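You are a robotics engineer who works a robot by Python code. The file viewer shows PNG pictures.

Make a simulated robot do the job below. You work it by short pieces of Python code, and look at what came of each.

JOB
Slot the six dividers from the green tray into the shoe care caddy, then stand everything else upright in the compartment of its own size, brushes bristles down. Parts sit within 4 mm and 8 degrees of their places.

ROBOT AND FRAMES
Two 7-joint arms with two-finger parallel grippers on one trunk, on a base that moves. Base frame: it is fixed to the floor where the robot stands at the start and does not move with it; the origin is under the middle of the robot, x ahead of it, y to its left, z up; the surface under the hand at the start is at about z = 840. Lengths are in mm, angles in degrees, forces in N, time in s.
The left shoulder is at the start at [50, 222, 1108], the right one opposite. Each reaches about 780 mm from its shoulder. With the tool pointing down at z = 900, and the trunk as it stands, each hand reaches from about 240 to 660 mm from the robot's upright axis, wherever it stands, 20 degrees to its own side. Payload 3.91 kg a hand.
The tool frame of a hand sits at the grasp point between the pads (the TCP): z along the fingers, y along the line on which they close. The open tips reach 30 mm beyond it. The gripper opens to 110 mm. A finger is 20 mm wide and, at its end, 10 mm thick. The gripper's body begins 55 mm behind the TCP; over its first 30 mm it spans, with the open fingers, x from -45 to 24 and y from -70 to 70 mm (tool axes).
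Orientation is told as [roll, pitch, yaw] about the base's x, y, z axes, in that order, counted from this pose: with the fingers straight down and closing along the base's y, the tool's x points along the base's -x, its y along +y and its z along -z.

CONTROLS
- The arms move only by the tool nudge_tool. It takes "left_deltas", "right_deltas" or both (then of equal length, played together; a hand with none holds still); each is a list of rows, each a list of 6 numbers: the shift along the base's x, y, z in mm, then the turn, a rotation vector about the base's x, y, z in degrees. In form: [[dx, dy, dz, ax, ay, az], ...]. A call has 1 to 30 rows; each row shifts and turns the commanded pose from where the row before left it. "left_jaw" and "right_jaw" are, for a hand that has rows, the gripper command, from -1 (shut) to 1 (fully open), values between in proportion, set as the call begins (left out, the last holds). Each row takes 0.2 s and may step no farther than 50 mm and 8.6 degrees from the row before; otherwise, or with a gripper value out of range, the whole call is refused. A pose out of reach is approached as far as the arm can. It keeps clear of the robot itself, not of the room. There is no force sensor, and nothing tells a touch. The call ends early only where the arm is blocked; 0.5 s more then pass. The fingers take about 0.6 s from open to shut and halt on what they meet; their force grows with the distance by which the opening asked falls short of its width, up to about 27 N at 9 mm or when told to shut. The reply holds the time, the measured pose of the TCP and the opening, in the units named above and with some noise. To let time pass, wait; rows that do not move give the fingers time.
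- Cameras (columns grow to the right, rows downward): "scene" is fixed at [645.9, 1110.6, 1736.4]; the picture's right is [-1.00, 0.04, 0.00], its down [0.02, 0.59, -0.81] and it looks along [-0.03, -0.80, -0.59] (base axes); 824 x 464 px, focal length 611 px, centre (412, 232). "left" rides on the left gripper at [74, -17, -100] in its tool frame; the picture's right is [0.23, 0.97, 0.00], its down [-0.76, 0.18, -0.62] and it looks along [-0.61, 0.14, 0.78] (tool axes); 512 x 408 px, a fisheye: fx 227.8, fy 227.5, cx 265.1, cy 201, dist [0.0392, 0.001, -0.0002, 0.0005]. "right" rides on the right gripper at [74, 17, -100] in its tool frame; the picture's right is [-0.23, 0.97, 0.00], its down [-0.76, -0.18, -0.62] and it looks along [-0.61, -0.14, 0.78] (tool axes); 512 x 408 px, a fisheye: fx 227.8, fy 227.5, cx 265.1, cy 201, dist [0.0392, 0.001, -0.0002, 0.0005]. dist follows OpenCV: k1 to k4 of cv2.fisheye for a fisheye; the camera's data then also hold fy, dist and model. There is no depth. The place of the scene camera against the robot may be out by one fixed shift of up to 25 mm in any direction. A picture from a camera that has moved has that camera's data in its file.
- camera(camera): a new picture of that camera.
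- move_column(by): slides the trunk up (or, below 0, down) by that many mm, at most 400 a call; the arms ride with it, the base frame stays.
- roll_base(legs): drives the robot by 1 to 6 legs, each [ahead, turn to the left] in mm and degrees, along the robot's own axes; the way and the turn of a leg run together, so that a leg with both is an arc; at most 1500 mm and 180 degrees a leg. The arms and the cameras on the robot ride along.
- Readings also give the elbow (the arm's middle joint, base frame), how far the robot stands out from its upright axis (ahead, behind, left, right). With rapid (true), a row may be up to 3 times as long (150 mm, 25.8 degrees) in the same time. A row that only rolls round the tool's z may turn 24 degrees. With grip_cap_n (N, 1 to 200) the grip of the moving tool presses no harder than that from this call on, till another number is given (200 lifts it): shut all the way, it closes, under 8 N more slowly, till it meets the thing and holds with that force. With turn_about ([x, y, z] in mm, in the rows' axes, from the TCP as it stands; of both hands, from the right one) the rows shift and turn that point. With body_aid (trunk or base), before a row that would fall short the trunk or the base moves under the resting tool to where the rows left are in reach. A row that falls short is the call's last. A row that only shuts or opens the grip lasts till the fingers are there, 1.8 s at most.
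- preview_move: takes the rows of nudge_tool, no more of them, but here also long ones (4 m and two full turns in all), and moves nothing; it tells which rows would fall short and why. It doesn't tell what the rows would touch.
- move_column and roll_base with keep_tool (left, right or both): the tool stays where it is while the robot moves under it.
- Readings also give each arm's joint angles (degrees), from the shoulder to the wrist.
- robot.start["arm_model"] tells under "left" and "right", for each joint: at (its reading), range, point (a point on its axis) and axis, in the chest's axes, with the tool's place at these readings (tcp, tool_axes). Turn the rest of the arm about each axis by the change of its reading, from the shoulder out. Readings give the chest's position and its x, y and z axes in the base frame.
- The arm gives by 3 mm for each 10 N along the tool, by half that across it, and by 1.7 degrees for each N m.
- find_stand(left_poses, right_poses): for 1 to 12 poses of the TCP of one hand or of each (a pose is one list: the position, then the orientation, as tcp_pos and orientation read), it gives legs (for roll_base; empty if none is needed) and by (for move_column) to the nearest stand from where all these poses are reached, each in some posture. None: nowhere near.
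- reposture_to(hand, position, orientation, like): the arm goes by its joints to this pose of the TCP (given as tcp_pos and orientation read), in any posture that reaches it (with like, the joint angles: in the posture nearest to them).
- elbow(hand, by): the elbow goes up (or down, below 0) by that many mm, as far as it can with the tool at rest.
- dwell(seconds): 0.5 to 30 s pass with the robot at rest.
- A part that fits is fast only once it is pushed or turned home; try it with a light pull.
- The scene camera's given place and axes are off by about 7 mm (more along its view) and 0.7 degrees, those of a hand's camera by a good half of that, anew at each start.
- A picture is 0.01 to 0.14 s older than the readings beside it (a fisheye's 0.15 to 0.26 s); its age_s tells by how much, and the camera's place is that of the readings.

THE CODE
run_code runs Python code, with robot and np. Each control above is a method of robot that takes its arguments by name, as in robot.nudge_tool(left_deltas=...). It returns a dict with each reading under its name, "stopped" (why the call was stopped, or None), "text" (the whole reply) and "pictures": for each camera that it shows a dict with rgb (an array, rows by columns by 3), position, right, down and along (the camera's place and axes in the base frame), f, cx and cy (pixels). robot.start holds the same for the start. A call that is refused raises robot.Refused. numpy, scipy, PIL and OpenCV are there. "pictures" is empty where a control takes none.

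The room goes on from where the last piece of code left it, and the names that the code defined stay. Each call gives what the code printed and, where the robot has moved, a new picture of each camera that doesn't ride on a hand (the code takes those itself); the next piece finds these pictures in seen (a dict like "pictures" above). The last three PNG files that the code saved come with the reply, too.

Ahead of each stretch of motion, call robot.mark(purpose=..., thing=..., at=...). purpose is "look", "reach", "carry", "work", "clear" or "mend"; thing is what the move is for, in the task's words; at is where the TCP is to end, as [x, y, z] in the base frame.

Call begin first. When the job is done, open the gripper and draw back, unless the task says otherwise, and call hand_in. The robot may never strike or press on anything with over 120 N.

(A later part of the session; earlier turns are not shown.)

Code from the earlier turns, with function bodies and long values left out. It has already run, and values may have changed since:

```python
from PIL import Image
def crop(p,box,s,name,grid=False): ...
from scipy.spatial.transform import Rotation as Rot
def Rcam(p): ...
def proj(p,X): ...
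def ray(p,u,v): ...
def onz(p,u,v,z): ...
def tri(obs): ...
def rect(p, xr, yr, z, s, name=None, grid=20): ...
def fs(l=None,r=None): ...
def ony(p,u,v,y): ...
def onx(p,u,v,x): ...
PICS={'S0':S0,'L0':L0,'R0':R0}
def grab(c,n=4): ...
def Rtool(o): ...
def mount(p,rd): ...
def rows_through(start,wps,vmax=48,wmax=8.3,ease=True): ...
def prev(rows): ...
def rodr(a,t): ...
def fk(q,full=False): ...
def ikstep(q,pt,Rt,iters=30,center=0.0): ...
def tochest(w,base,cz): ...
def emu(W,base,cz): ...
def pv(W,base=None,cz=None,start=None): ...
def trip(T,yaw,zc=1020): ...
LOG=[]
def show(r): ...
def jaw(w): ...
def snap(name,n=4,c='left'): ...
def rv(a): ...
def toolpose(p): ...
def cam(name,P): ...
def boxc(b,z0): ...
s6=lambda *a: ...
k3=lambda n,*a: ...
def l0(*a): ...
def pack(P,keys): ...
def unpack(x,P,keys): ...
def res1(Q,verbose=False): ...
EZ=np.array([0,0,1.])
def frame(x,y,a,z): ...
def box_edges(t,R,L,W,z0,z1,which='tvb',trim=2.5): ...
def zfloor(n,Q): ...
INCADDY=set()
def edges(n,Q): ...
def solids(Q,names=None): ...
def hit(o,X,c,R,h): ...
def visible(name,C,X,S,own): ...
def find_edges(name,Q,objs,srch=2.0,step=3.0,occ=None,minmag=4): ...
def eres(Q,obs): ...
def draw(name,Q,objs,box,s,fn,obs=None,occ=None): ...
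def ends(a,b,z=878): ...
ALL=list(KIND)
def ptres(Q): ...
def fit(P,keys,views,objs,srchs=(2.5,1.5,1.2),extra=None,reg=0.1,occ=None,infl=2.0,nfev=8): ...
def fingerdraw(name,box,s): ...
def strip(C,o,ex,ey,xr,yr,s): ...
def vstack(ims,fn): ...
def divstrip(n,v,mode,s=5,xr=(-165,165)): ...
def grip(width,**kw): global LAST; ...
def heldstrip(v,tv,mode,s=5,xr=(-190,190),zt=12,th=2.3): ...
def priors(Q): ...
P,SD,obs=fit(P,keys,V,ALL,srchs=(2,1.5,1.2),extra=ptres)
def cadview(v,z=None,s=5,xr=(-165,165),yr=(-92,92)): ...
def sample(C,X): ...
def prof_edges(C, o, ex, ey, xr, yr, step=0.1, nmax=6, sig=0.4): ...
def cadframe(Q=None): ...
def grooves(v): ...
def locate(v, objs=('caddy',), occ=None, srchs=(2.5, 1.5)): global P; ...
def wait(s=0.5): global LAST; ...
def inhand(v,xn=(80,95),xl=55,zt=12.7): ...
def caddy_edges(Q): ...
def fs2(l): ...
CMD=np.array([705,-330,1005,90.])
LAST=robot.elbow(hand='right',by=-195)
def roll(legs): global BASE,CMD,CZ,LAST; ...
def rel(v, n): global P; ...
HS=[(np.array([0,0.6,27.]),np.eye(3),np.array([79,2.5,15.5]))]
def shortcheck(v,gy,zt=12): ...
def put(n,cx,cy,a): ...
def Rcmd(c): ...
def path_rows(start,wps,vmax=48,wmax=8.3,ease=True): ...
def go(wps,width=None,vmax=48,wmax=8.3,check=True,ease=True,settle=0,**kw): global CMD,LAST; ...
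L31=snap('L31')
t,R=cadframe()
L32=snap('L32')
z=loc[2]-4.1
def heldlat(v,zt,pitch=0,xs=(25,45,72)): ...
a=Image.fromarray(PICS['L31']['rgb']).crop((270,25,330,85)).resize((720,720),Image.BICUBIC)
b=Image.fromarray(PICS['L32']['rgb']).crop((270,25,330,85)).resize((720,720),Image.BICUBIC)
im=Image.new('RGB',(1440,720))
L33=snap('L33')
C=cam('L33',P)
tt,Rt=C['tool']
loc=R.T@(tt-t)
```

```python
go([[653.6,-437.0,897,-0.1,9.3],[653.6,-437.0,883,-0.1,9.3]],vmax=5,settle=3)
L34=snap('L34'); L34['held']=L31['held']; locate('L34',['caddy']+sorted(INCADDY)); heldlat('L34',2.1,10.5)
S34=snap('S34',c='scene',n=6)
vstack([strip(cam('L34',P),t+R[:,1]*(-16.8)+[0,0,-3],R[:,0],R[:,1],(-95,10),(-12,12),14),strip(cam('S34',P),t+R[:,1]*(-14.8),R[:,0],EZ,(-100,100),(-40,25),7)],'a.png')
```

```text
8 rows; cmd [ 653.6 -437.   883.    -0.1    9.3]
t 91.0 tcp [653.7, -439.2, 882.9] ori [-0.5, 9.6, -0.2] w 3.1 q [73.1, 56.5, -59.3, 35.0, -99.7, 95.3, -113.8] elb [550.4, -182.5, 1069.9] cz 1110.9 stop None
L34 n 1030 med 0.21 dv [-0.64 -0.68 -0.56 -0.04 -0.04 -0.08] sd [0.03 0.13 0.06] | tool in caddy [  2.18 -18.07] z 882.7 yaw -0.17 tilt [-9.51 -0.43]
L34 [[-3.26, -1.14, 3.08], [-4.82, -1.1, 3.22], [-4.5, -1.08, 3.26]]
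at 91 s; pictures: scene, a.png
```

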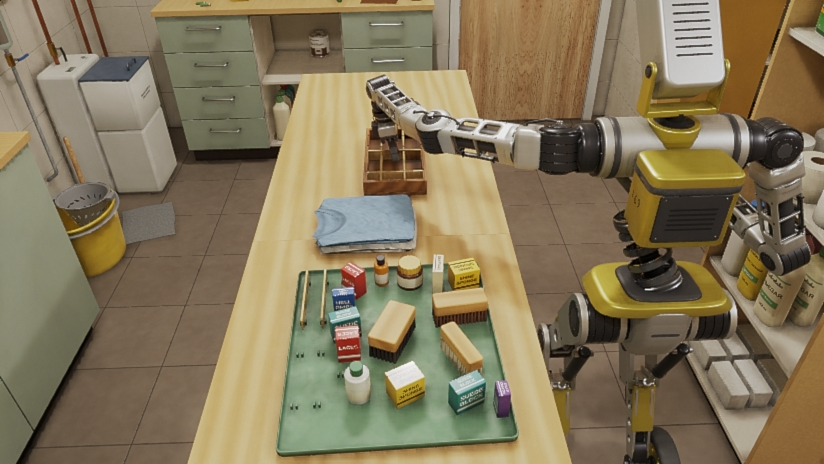

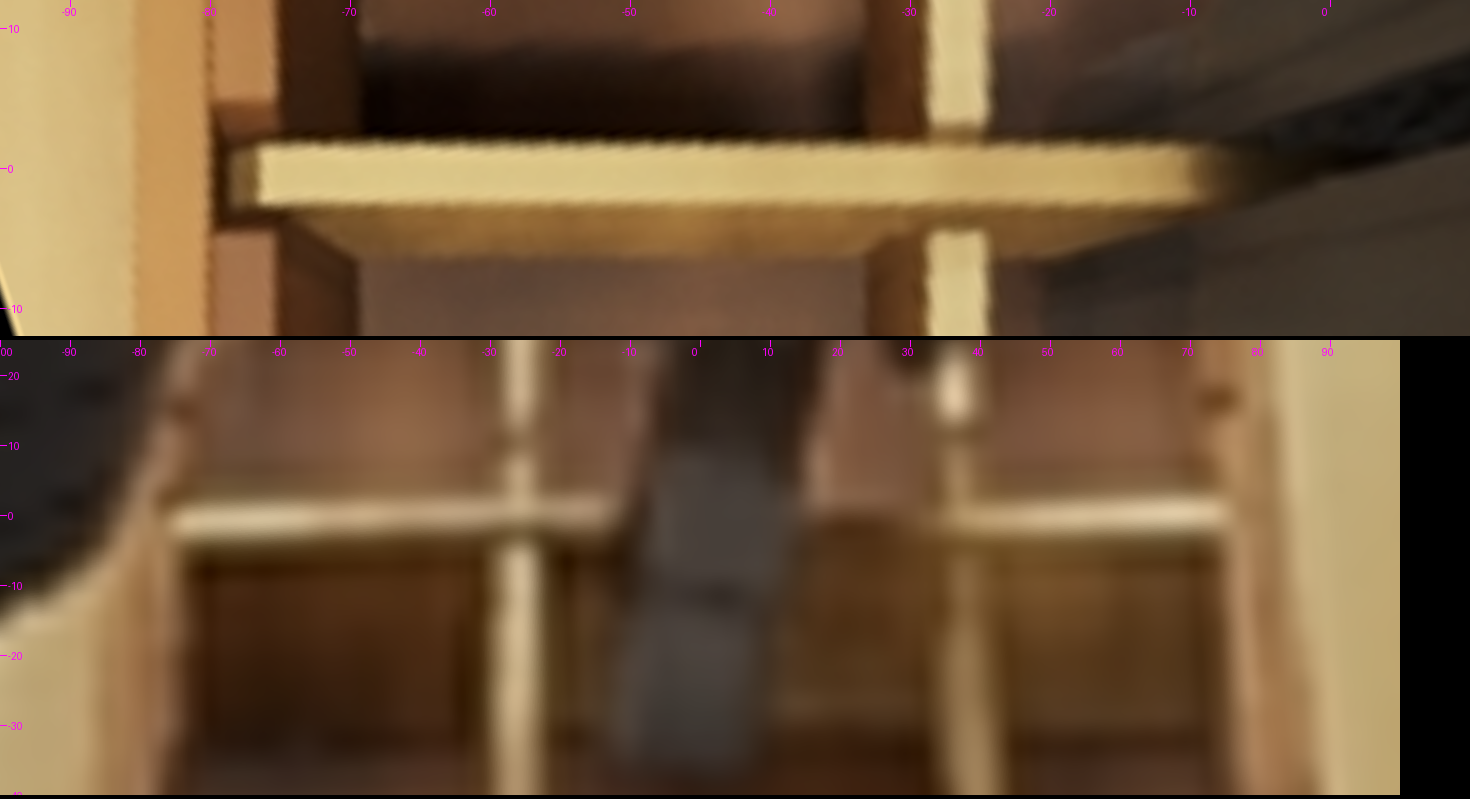

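```python
robot.mark(purpose='clear',thing='second short divider',at=[655,-437,940])
grip(14)
put('s4',0,-16.8,0)
L35=snap('L35'); locate('L35',['caddy']+sorted(INCADDY)); S35=snap('S35',c='scene',n=6)
vstack([strip(cam('L35',P),t+R[:,1]*(-16.8)+[0,0,-4.2],R[:,0],R[:,1],(-95,10),(-12,12),14),strip(cam('S35',P),t+R[:,1]*(-14.8),R[:,0],EZ,(-100,100),(-40,25),7),strip(cam('S35',P),t+R[:,1]*(100.2),R[:,0],EZ,(-100,100),(-20,15),7)],'a.png')
```

```text
t 91.6 tcp [653.5, -439.0, 882.9] ori [-0.4, 9.7, -0.2] w 14.4 q [73.0, 56.5, -59.3, 35.1, -99.7, 95.3, -113.7] elb [552.0, -181.6, 1068.4] cz 1110.9 stop None
L35 n 1139 med 0.23 dv [-0.74 -0.11 -0.46 -0.22 -0.09 -0.11] sd [0.03 0.06 0.06] | tool in caddy [  1.84 -17.28] z 882.8 yaw -0.22 tilt [-9.5  -0.55]
at 92 s; pictures: scene, a.png
```

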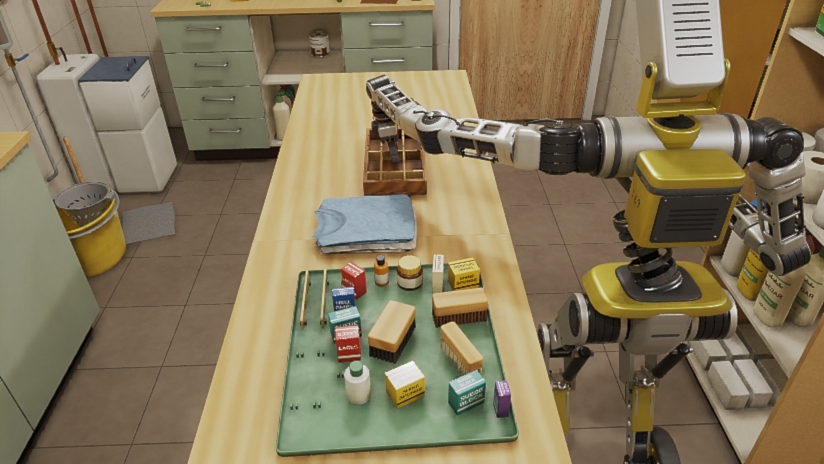

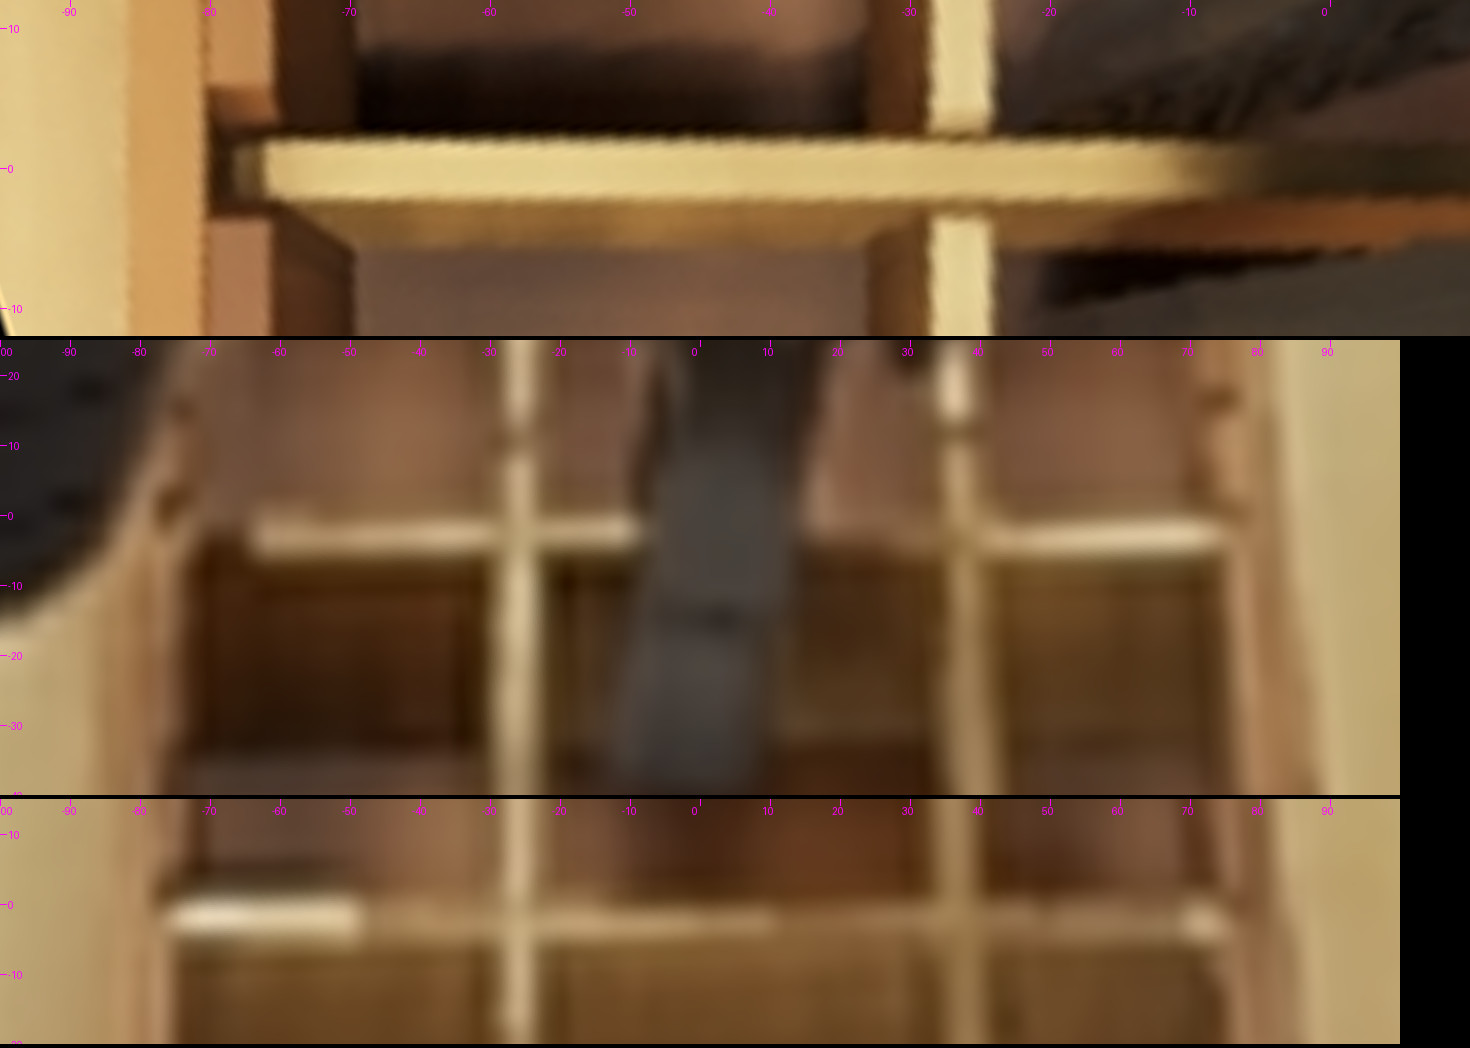

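```python
robot.mark(purpose='reach',thing='third short divider',at=[843.5,145,885])
go([[657,-437,935,0,8],[705,-320,985,18,2],[790,-80,990,58,0],[843,125,968,90,0],[843.6,145,950,92,0],[843.6,145,930,92,0]],settle=3)
L36=snap('L36'); rel('L36','s1')
draw('L36',P,ALL,(60,0,500,260),3,'a.png');
```

```text
19 rows; cmd [843.6 145.  930.   92.    0. ]
t 95.5 tcp [841.1, 143.3, 930.1] ori [-0.4, 0.4, 91.9] w 14.4 q [84.9, 130.1, -90.9, 48.4, -83.9, 88.2, -79.7] elb [552.0, 171.6, 1125.9] cz 1110.9 stop None
s1 n 62 med 0.10 was [844.22 146.11  91.93] now [843.03 145.22  91.72] sd [0.17 0.58 0.21] | obj - tool [1.82 1.46] tool z 930.8 yaw 91.87
at 96 s; pictures: scene, a.png
```

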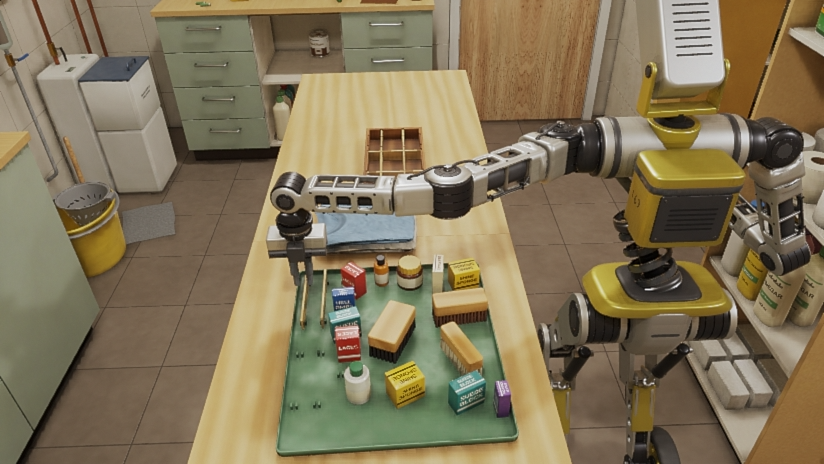

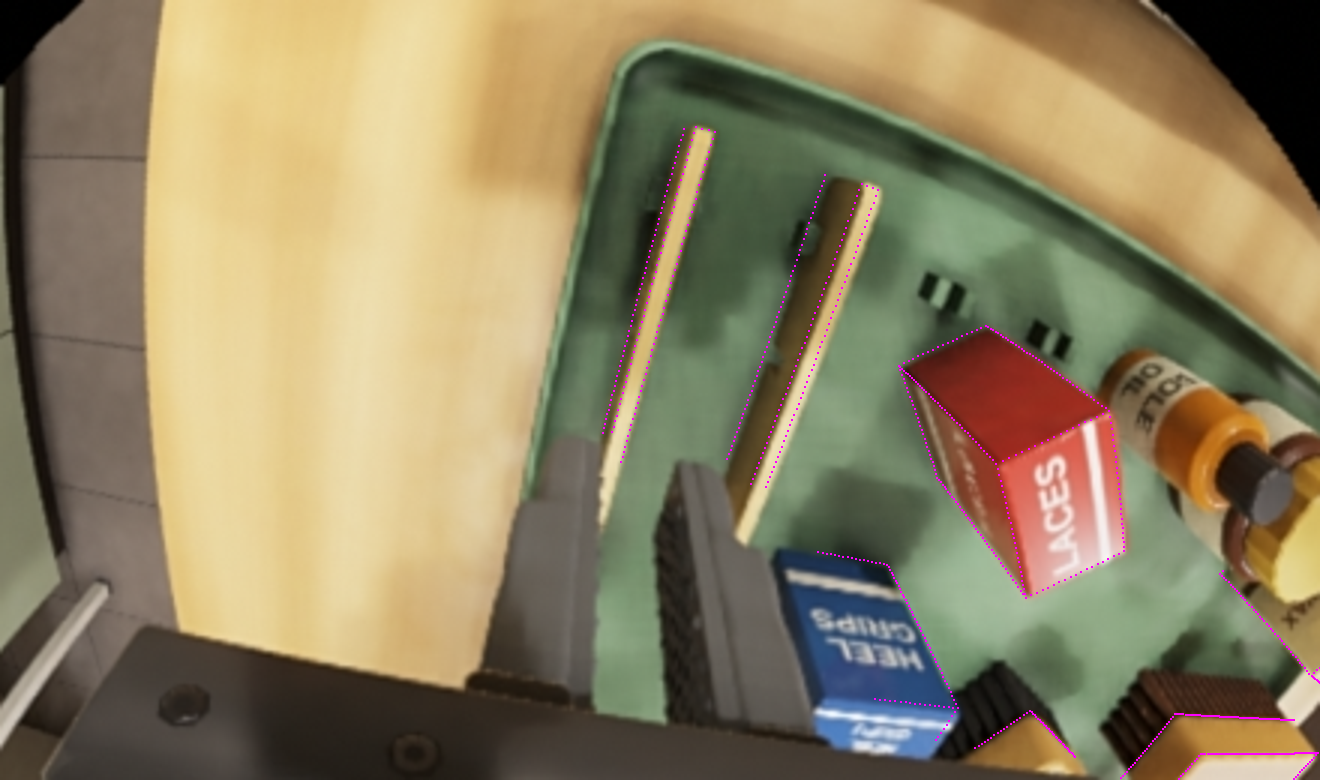

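```python
go([[845.6,146.2,885,91.9]],vmax=24,settle=1)
grip(0)
L37=snap('L37'); P['v_L37']=np.zeros(6)
robot.mark(purpose='carry',thing='third short divider',at=[651.6,-531.8,893])
go([[845.5,146.2,930,91.9],[832,105,985,86]],vmax=35)
L38=snap('L38'); P['v_L38']=np.zeros(6)
vstack([heldstrip('L37','L37','top',12,(-10,110),zt=12.7),heldstrip('L38','L38','top',12,(-10,110),zt=12.7)],'b.png')
C=cam('L38',P); tt,Rt=C['tool']; e=prof_edges(C,tt+Rt[:,2]*12,Rt[:,0],Rt[:,1],(72,88),(-.5,1.8),nmax=1); print(e); heldlat('L38',12)
assert LAST['left_gripper_width']>2 and abs(e[0][0]-78)<4 and abs(e[0][1])>25
roll([[194,0]]); print(LAST['left_orientation'])
```

```text
4 rows; cmd [845.6 146.2 885.   91.9   0. ]
t 96.5 tcp [844.9, 146.2, 885.2] ori [-0.3, 0.4, 91.9] w 14.4 q [91.5, 128.9, -98.0, 46.0, -85.5, 84.1, -81.1] elb [556.5, 161.6, 1102.5] cz 1108.4 stop None
t 97.1 tcp [844.8, 145.9, 885.2] ori [-0.3, 0.4, 91.9] w 3.1 q [91.5, 128.8, -98.0, 45.9, -85.5, 84.2, -81.1] elb [556.5, 161.6, 1102.5] cz 1108.4 stop None
5 rows; cmd [832. 105. 985.  86.   0.]
t 98.6 tcp [832.7, 104.5, 983.1] ori [-0.1, 0.3, 86.0] w 3.1 q [78.9, 130.8, -80.9, 56.0, -84.1, 94.3, -77.8] elb [549.4, 165.3, 1150.7] cz 1111.5 stop None
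[(82.1, -40)]
L38 [[-5.08, -1.56, 2.4], [-1.56, 2.28, 3.64], [-5.12, -1.6, 2.92]]
Traceback (most recent call last):
  File "code61", line 10, in <module>
    assert LAST['left_gripper_width']>2 and abs(e[0][0]-78)<4 and abs(e[0][1])>25
           ^^^^^^^^^^^^^^^^^^^^^^^^^^^^^^^^^^^^^^^^^^^^^^^^^^^^^^^^^^^^^^^^^^^^^^
AssertionError
at 99 s; pictures: scene, b.png
```

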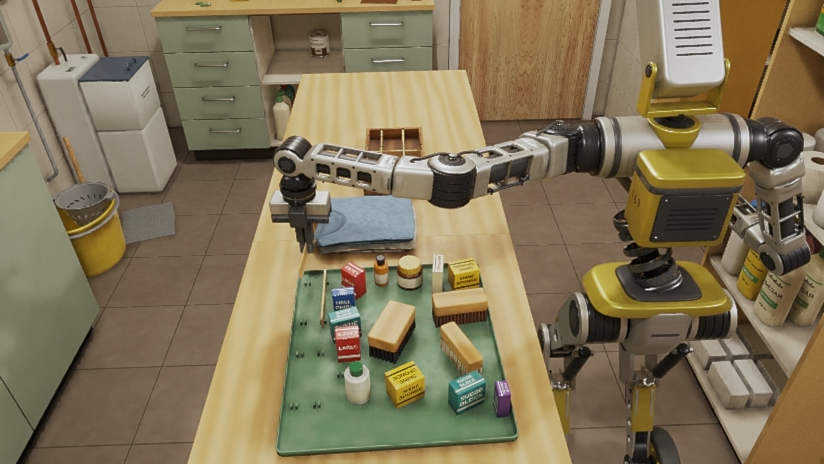

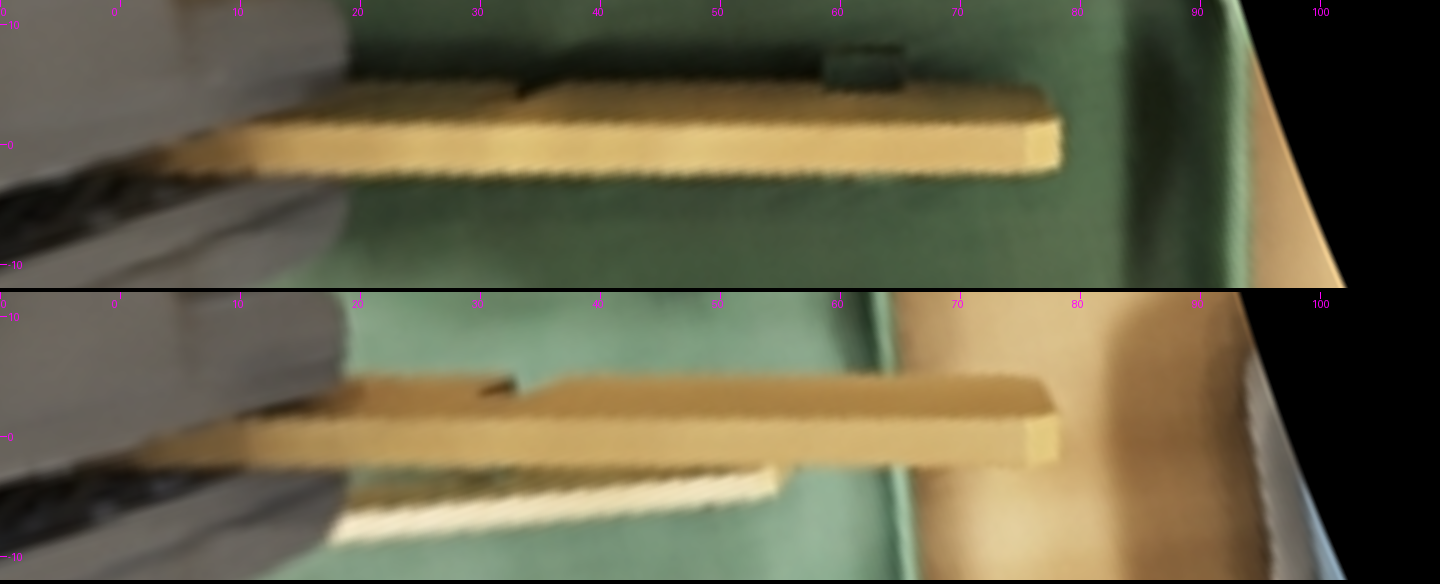

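```python
roll([[194,0]]); print(LAST['left_orientation'])
go([[770,-290,985,50,0],[690,-480,968,12,-1.5],[650.8,-532.2,950,-0.1,-2.5],[650.8,-532.2,935,-0.1,-2.5]],settle=3)
def dipcheck(v,gy,xe=78.3,zt=12.3):
    p=snap(v); p['held']=HS; locate(v,['caddy']+sorted(INCADDY)); t,R=cadframe(); tt,Rt=cam(v,P)['tool']
    loc=lambda q:R.T@(tt+Rt@np.array(q)-t)
    print(' near corner',loc([xe,.6,zt+29.8]),'far corner',loc([xe-157.3,.6,zt+29.8]),'target y',gy); heldlat(v,zt)
    s=snap('S'+v,c='scene',n=6)
    vstack([heldstrip(v,v,'top',14,(0,100),zt=zt),strip(cam(v,P),t+R[:,1]*gy,R[:,0],R[:,1],(-95,5),(-12,12),14),strip(cam('S'+v,P),t+R[:,1]*(gy+2),R[:,0],EZ,(-100,100),(-40,55),7)],'a.png')
dipcheck('L39',-109.8)
```

```text
base [  91.9 -151.6  -90.1] stands out [346.0, 293.0, 800.0, 396.0] relb [-242.7, -176.7, 835.1]
t 100.4 tcp [831.7, -90.3, 983.5] ori [-0.1, 0.3, 86.1] w 3.1 q [78.9, 130.8, -80.9, 56.0, -84.1, 94.3, -77.8] elb [549.7, -28.7, 1147.9] cz 1111.5 stop None
[-0.1, 0.3, 86.1]
15 rows; cmd [ 650.8 -532.2  935.    -0.1   -2.5]
t 103.4 tcp [649.7, -531.2, 934.5] ori [-0.5, -2.3, -0.2] w 3.1 q [67.4, 85.5, -62.7, 82.7, -94.6, 93.9, -93.7] elb [607.3, -244.9, 1100.8] cz 1110.7 stop None
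L39 n 878 med 0.19 dv [ 0.09 -1.62 -0.12 -0.07 -0.15 -0.1 ] sd [0.09 0.16 0.22] | tool in caddy [  -0.82 -110.69] z 934.2 yaw -0.25 tilt [ 2.43 -0.55]
 near corner [ -77.26 -110.16    4.67] far corner [  79.89 -110.84   11.36] target y -109.8
L39 [[-4.86, -1.6, 2.68], [-5.32, -1.54, 2.62], [-5.28, -1.62, 2.62]]
at 103 s; pictures: scene, a.png
```

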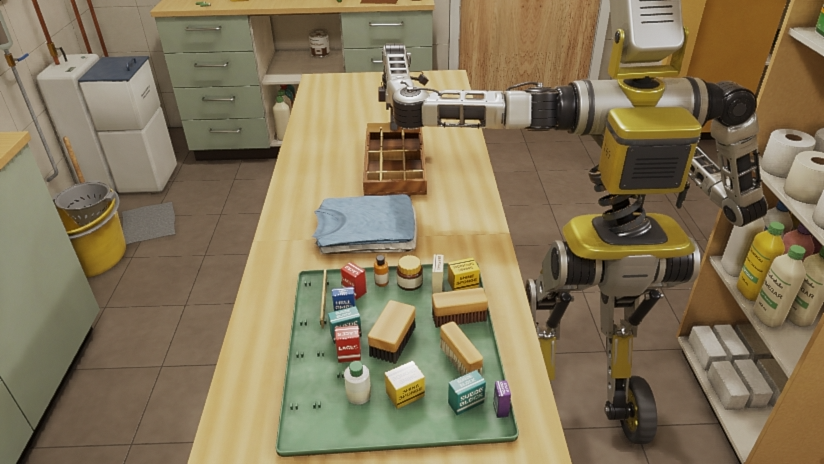

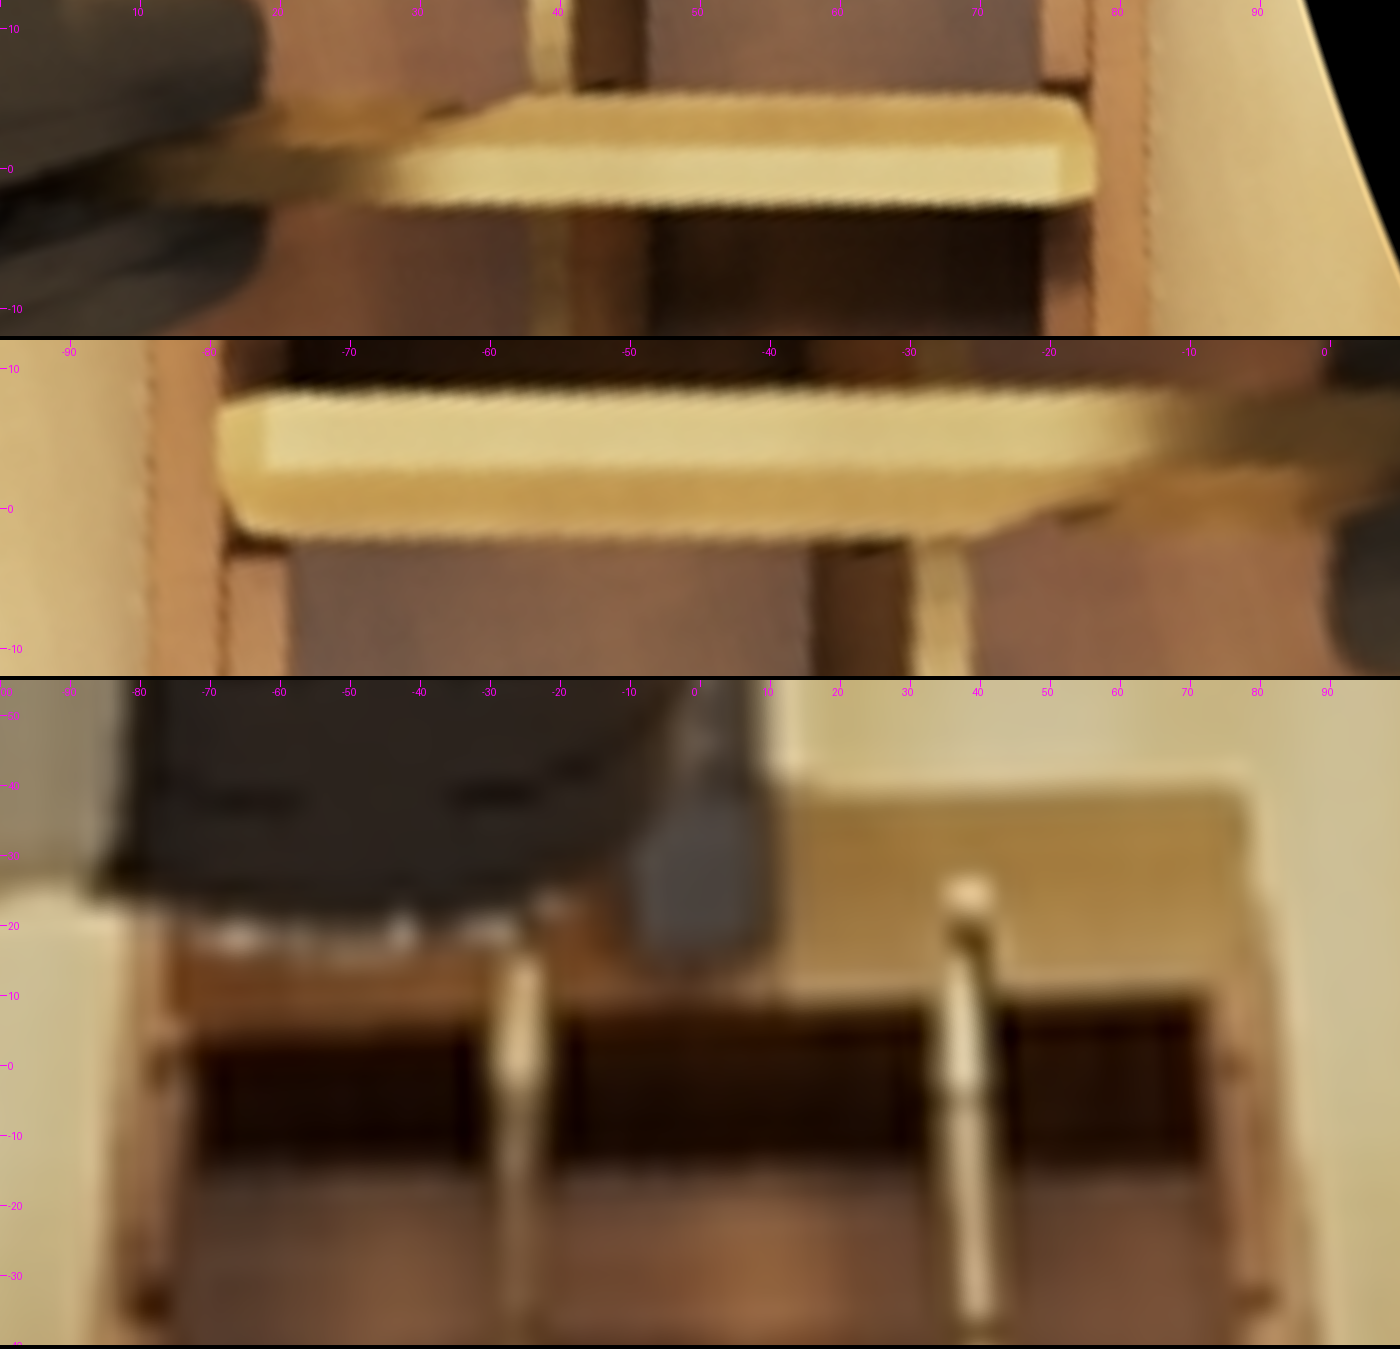

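```python
robot.mark(purpose='work',thing='third short divider',at=[651,-531.5,892])
go([[650.8,-531.7,926.5,0.1,-2.5],[648.6,-531.6,925.5,0.1,-2.5],[650.4,-531.6,920,0.1,0],[650.8,-531.6,913,0.1,0]],vmax=3,wmax=1.3,ease=False,settle=3)
dipcheck('L40',-109.8)
```

```text
12 rows; cmd [ 650.8 -531.6  913.     0.1    0. ]
t 105.9 tcp [651.4, -530.7, 912.2] ori [-0.3, 0.2, 0.2] w 3.1 q [64.8, 85.5, -64.0, 81.0, -92.0, 90.4, -94.6] elb [608.1, -246.3, 1100.2] cz 1110.7 stop None
L40 n 836 med 0.20 dv [-0.52 -0.7  -0.66 -0.02 -0.17 -0.07] sd [0.07 0.16 0.18] | tool in caddy [  -0.56 -109.28] z 911.8 yaw 0.23 tilt [ 0.02 -0.32]
 near corner [ -78.84 -109.24  -14.42] far corner [  78.45 -108.6   -14.37] target y -109.8
L40 [[-5.26, -1.54, 2.6], [-5.28, -1.54, 2.68], [-4.02, -1.58, 2.66]]
at 106 s; pictures: scene, a.png
```

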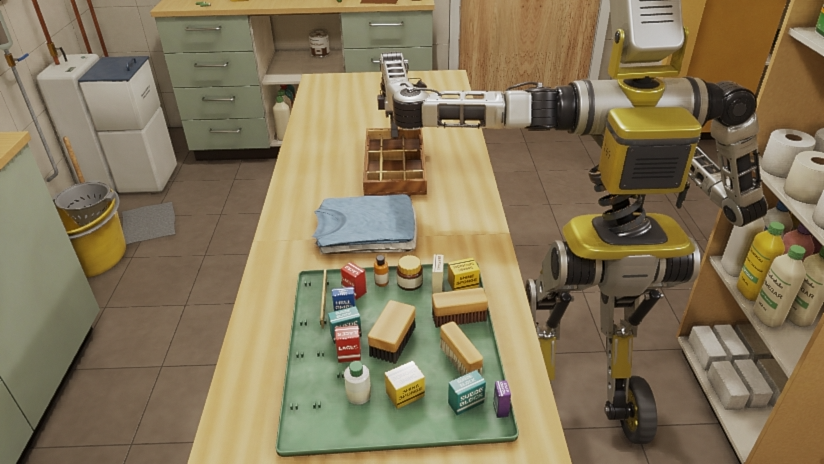

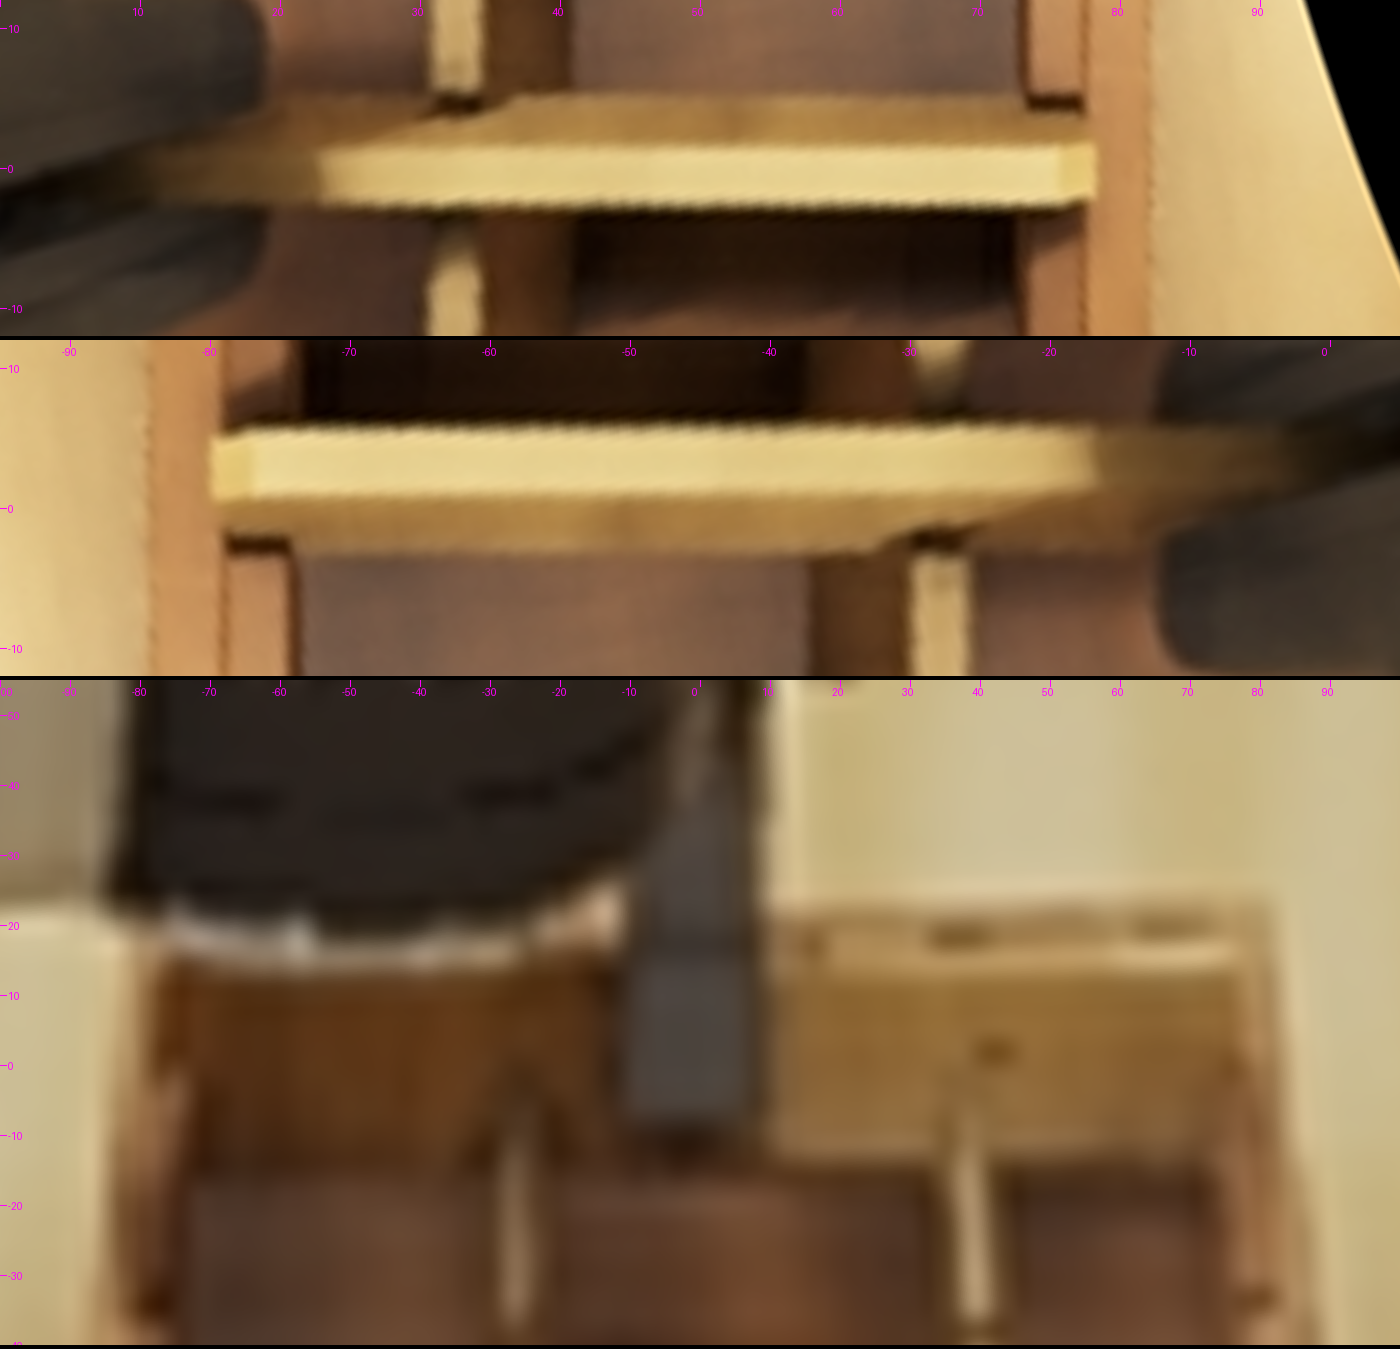

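```python
go([[650.8,-531.9,890.5,-0.05,0]],vmax=7,settle=3)
dipcheck('L41',-109.8)
```

```text
8 rows; cmd [ 650.8  -531.9   890.5    -0.05    0.  ]
t 107.6 tcp [650.8, -529.7, 892.7] ori [-0.5, 0.5, -0.1] w 3.1 q [62.5, 85.3, -65.1, 80.3, -91.2, 86.8, -95.5] elb [607.5, -246.8, 1098.2] cz 1110.8 stop None
L41 n 796 med 0.17 dv [-0.38 -1.11 -1.42  0.01 -0.13 -0.09] sd [0.05 0.15 0.14] | tool in caddy [  -0.17 -109.13] z 891.9 yaw -0.15 tilt [-0.36 -0.45]
 near corner [ -78.73 -108.66  -33.86] far corner [  78.57 -109.07  -34.83] target y -109.8
L41 [[-3.46, -1.6, 2.32], [-5.18, -1.56, 2.66], [-3.56, -1.54, 2.6]]
at 108 s; pictures: scene, a.png
```

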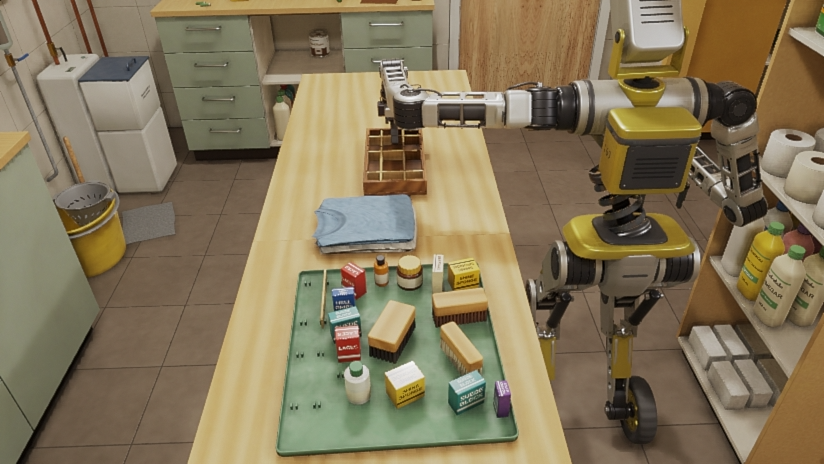

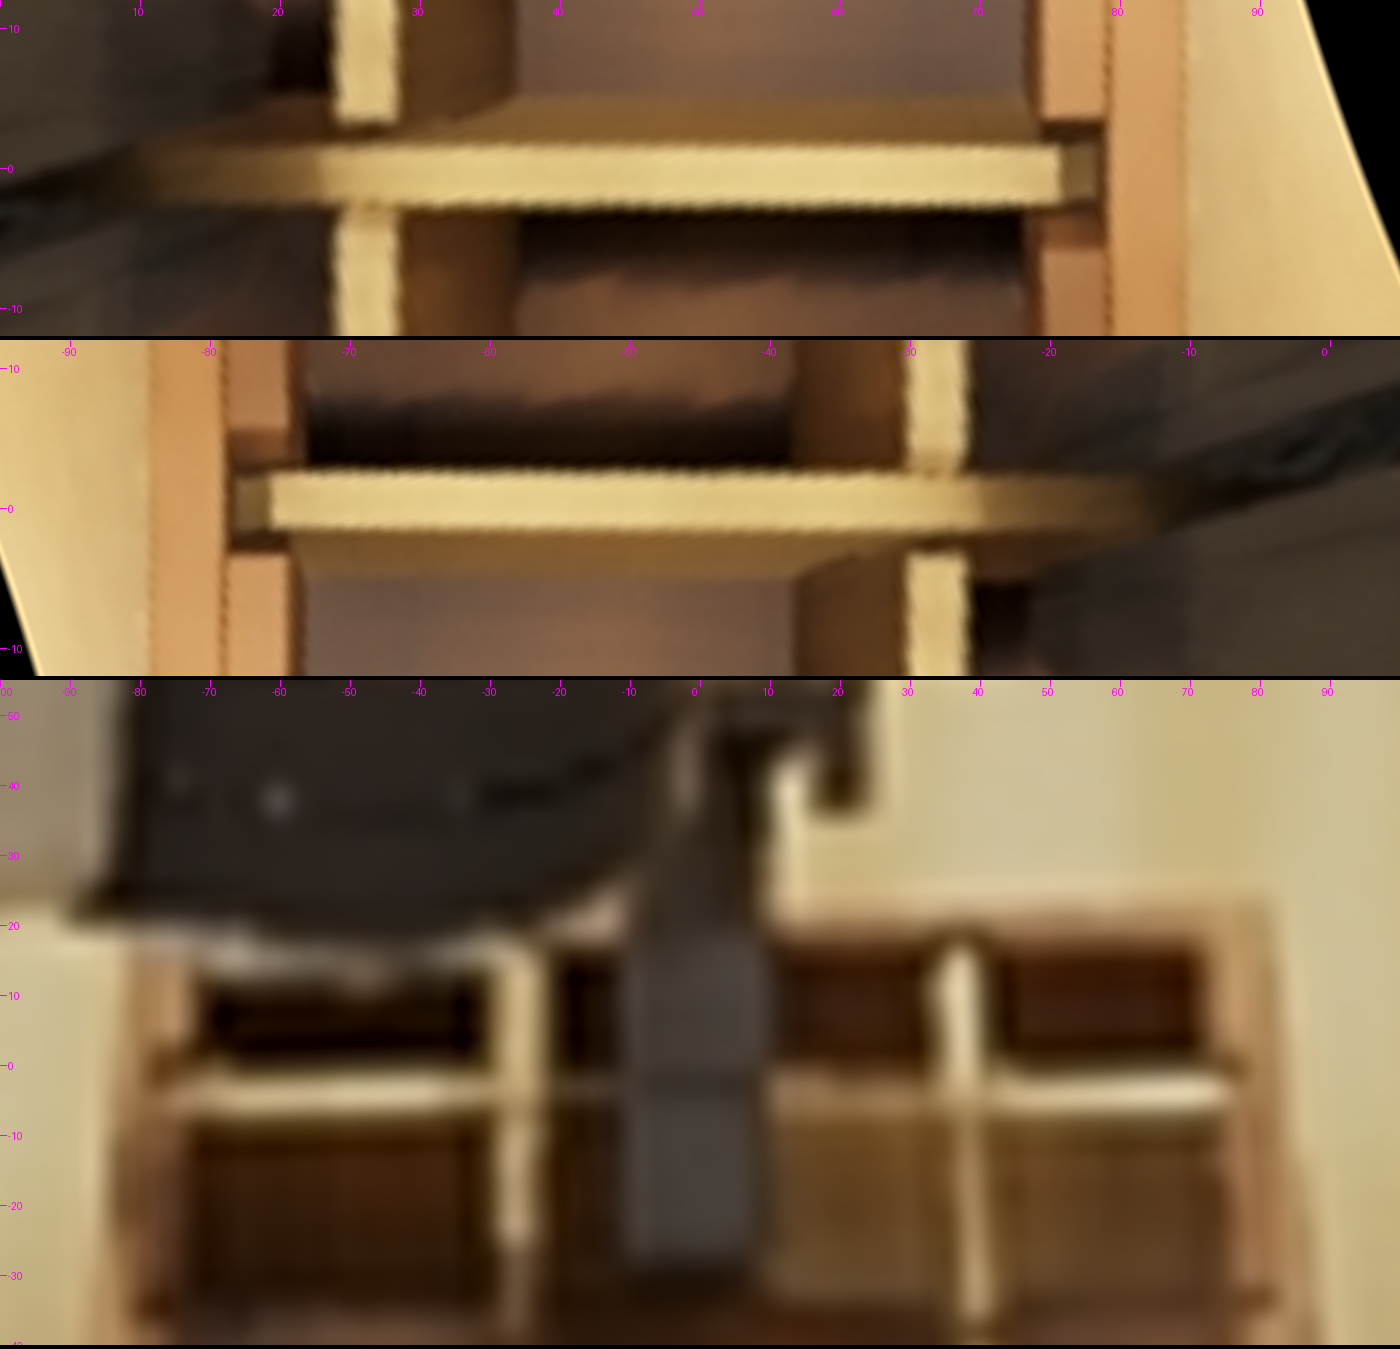

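```python
robot.mark(purpose='clear',thing='third short divider',at=[660,-505,985])
grip(14); put('s1',0,-109.8,0)
go([[650.8,-531.5,935,0,0],[662,-500,985,6,0]],vmax=40)
robot.mark(purpose='reach',thing='last short divider',at=[804,144,885])
roll([[32,35]]); print(LAST['left_orientation'])
```

```text
t 108.2 tcp [650.3, -530.7, 891.0] ori [-0.5, 0.5, -0.2] w 14.2 q [62.3, 85.3, -65.3, 80.4, -91.1, 86.4, -95.4] elb [606.1, -246.8, 1096.6] cz 1110.7 stop None
4 rows; cmd [ 662. -500.  985.    6.    0.]
t 109.4 tcp [662.1, -499.2, 986.1] ori [-0.4, 0.4, 6.0] w 14.2 q [69.7, 90.6, -57.4, 83.6, -90.8, 101.9, -90.9] elb [609.1, -219.0, 1113.4] cz 1110.7 stop None
base [  94.3  -175.6   -63.64] stands out [403.0, 293.0, 620.0, 396.0] relb [-193.9, -346.4, 834.0]
t 115.4 tcp [760.8, -229.5, 984.4] ori [-0.3, 0.4, 32.4] w 14.2 q [69.7, 90.4, -57.4, 83.5, -90.9, 102.0, -91.0] elb [590.0, -5.5, 1114.9] cz 1109.5 stop stopped in leg 1: the robot was blocked (the scanner: something stands in the base's way); the commanded pose is now the measured one
time: 115.4
left_tcp_pos: [760.8, -229.5, 984.4]
left_orientation: [-0.3, 0.4, 32.4]
left_gripper_width: 14.2
left_joint angles: [69.7, 90.4, -57.4, 83.5, -90.9, 102.0, -91.0]
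left_elbow: [590.0, -5.5, 1114.9]
right_tcp_pos: [3.8, -555.8, 680.2]
right_orientation: [0.1, 0.0, -63.8]
right_gripper_width: 109.9
right_joint angles: [-9.0, 22.4, -9.8, 114.9, -159.5, 100.8, -161.9]
right_elbow: [-193.9, -346.4, 834.0]
trunk travel left (down, up): [-352.0, 131.0]
robot x, y, heading: [94.3, -175.6, -63.7]
stands out: [403.0, 293.0, 620.0, 396.0]
chest position: [95.7, -175.6, 1109.5]
chest axes: [[0.444, -0.896, 0.0], [0.896, 0.444, 0.0], [0.0, 0.0, 1.0]]
stopped in leg 1: the robot was blocked (the scanner: something stands in the base's way); the commanded pose is now the measured one
Traceback (most recent call last):
  File "code65", line 6, in <module>
    roll([[32,35]]); print(LAST['left_orientation'])
    ~~~~^^^^^^^^^^^
  File "code43", line 10, in roll
    if r['stopped']: print(r['text']); raise RuntimeError('base stopped')
                                       ^^^^^^^^^^^^^^^^^^^^^^^^^^^^^^^^^^
RuntimeError: base stopped
at 115 s; pictures: scene
```

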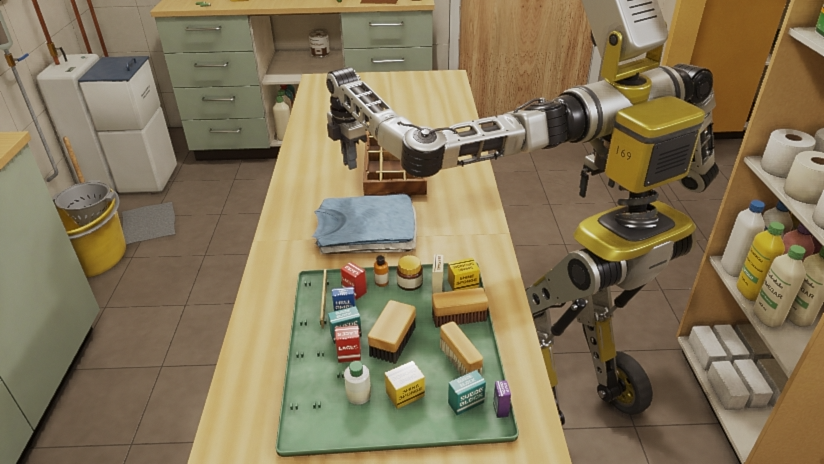

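```python
FIX=None
def resync():
    global CMD,FIX
    o=LAST['left_orientation']; yaw=o[2]+360*np.round((CMD[3]-o[2])/360)
    CMD=np.array([*LAST['left_tcp_pos'],yaw,0.]); FIX=Rcmd(CMD)@Rot.from_euler('xyz',o,degrees=True).as_matrix().T
def go(wps,width=None,vmax=48,wmax=8.3,check=True,ease=True,settle=0,**kw):
    global CMD,LAST,FIX
    if len(CMD)==4: CMD=np.r_[CMD,0.]
    rows,Z=path_rows(CMD,wps,vmax,wmax,ease)
    if FIX is not None: rows[0][3:]=np.degrees(Rot.from_matrix(rv(rows[0][3:])@FIX).as_rotvec()).tolist()
    if check:
        D=rows
        if len(rows)>30:
            Zs=Z[sorted(set(list(range(0,len(Z),2))+[len(Z)-1]))]
            D=[[*(b-a)[:3].tolist(),*np.degrees(Rot.from_matrix(Rcmd(b)@Rcmd(a).T).as_rotvec()).tolist()] for a,b in zip(Zs[:-1],Zs[1:])]
        o=robot.preview_move(left_deltas=D)
        if not o['text'].startswith('every row is in reach'): raise RuntimeError('preview: '+o['text'])
    rows=rows+[[0]*6]*settle
    for i in range(0,len(rows),30):
        k=dict(kw)
        if width is not None: k['left_jaw']=jaw(width)
        r=robot.nudge_tool(left_deltas=rows[i:i+30],**k); LAST=r; FIX=None
        if r['stopped']: show(r); print(r['text']); raise RuntimeError('stopped')
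    CMD=Z[-1].copy(); LOG.append((CMD.copy(),r))
    print(len(rows),'rows; cmd',CMD); show(r); return r
resync()
go([[800,20,982,72,0],[803.8,130,962,90,0],[803.8,144,948,91.8,0],[803.8,144,930,91.8,0]],settle=3)
L42=snap('L42'); rel('L42','s2')
draw('L42',P,ALL,(60,0,500,260),3,'a.png');
Sx=snap('S42',c='scene'); crop(Sx,(500,280,700,464),6,'b.png',20)
```

```text
13 rows; cmd [803.8 144.  930.   91.8   0. ]
t 118.1 tcp [805.1, 141.3, 930.6] ori [-0.1, -0.1, 91.9] w 14.2 q [76.0, 114.3, -89.0, 45.4, -77.7, 85.7, -93.9] elb [522.7, 92.8, 1137.2] cz 1111.8 stop None
s2 n 97 med 0.14 was [804.59 144.55  91.93] now [804.41 143.33  91.81] sd [0.13 0.59 0.18] | obj - tool [-0.98  1.12] tool z 930.8 yaw 91.95
at 118 s; pictures: scene, a.png, b.png
```

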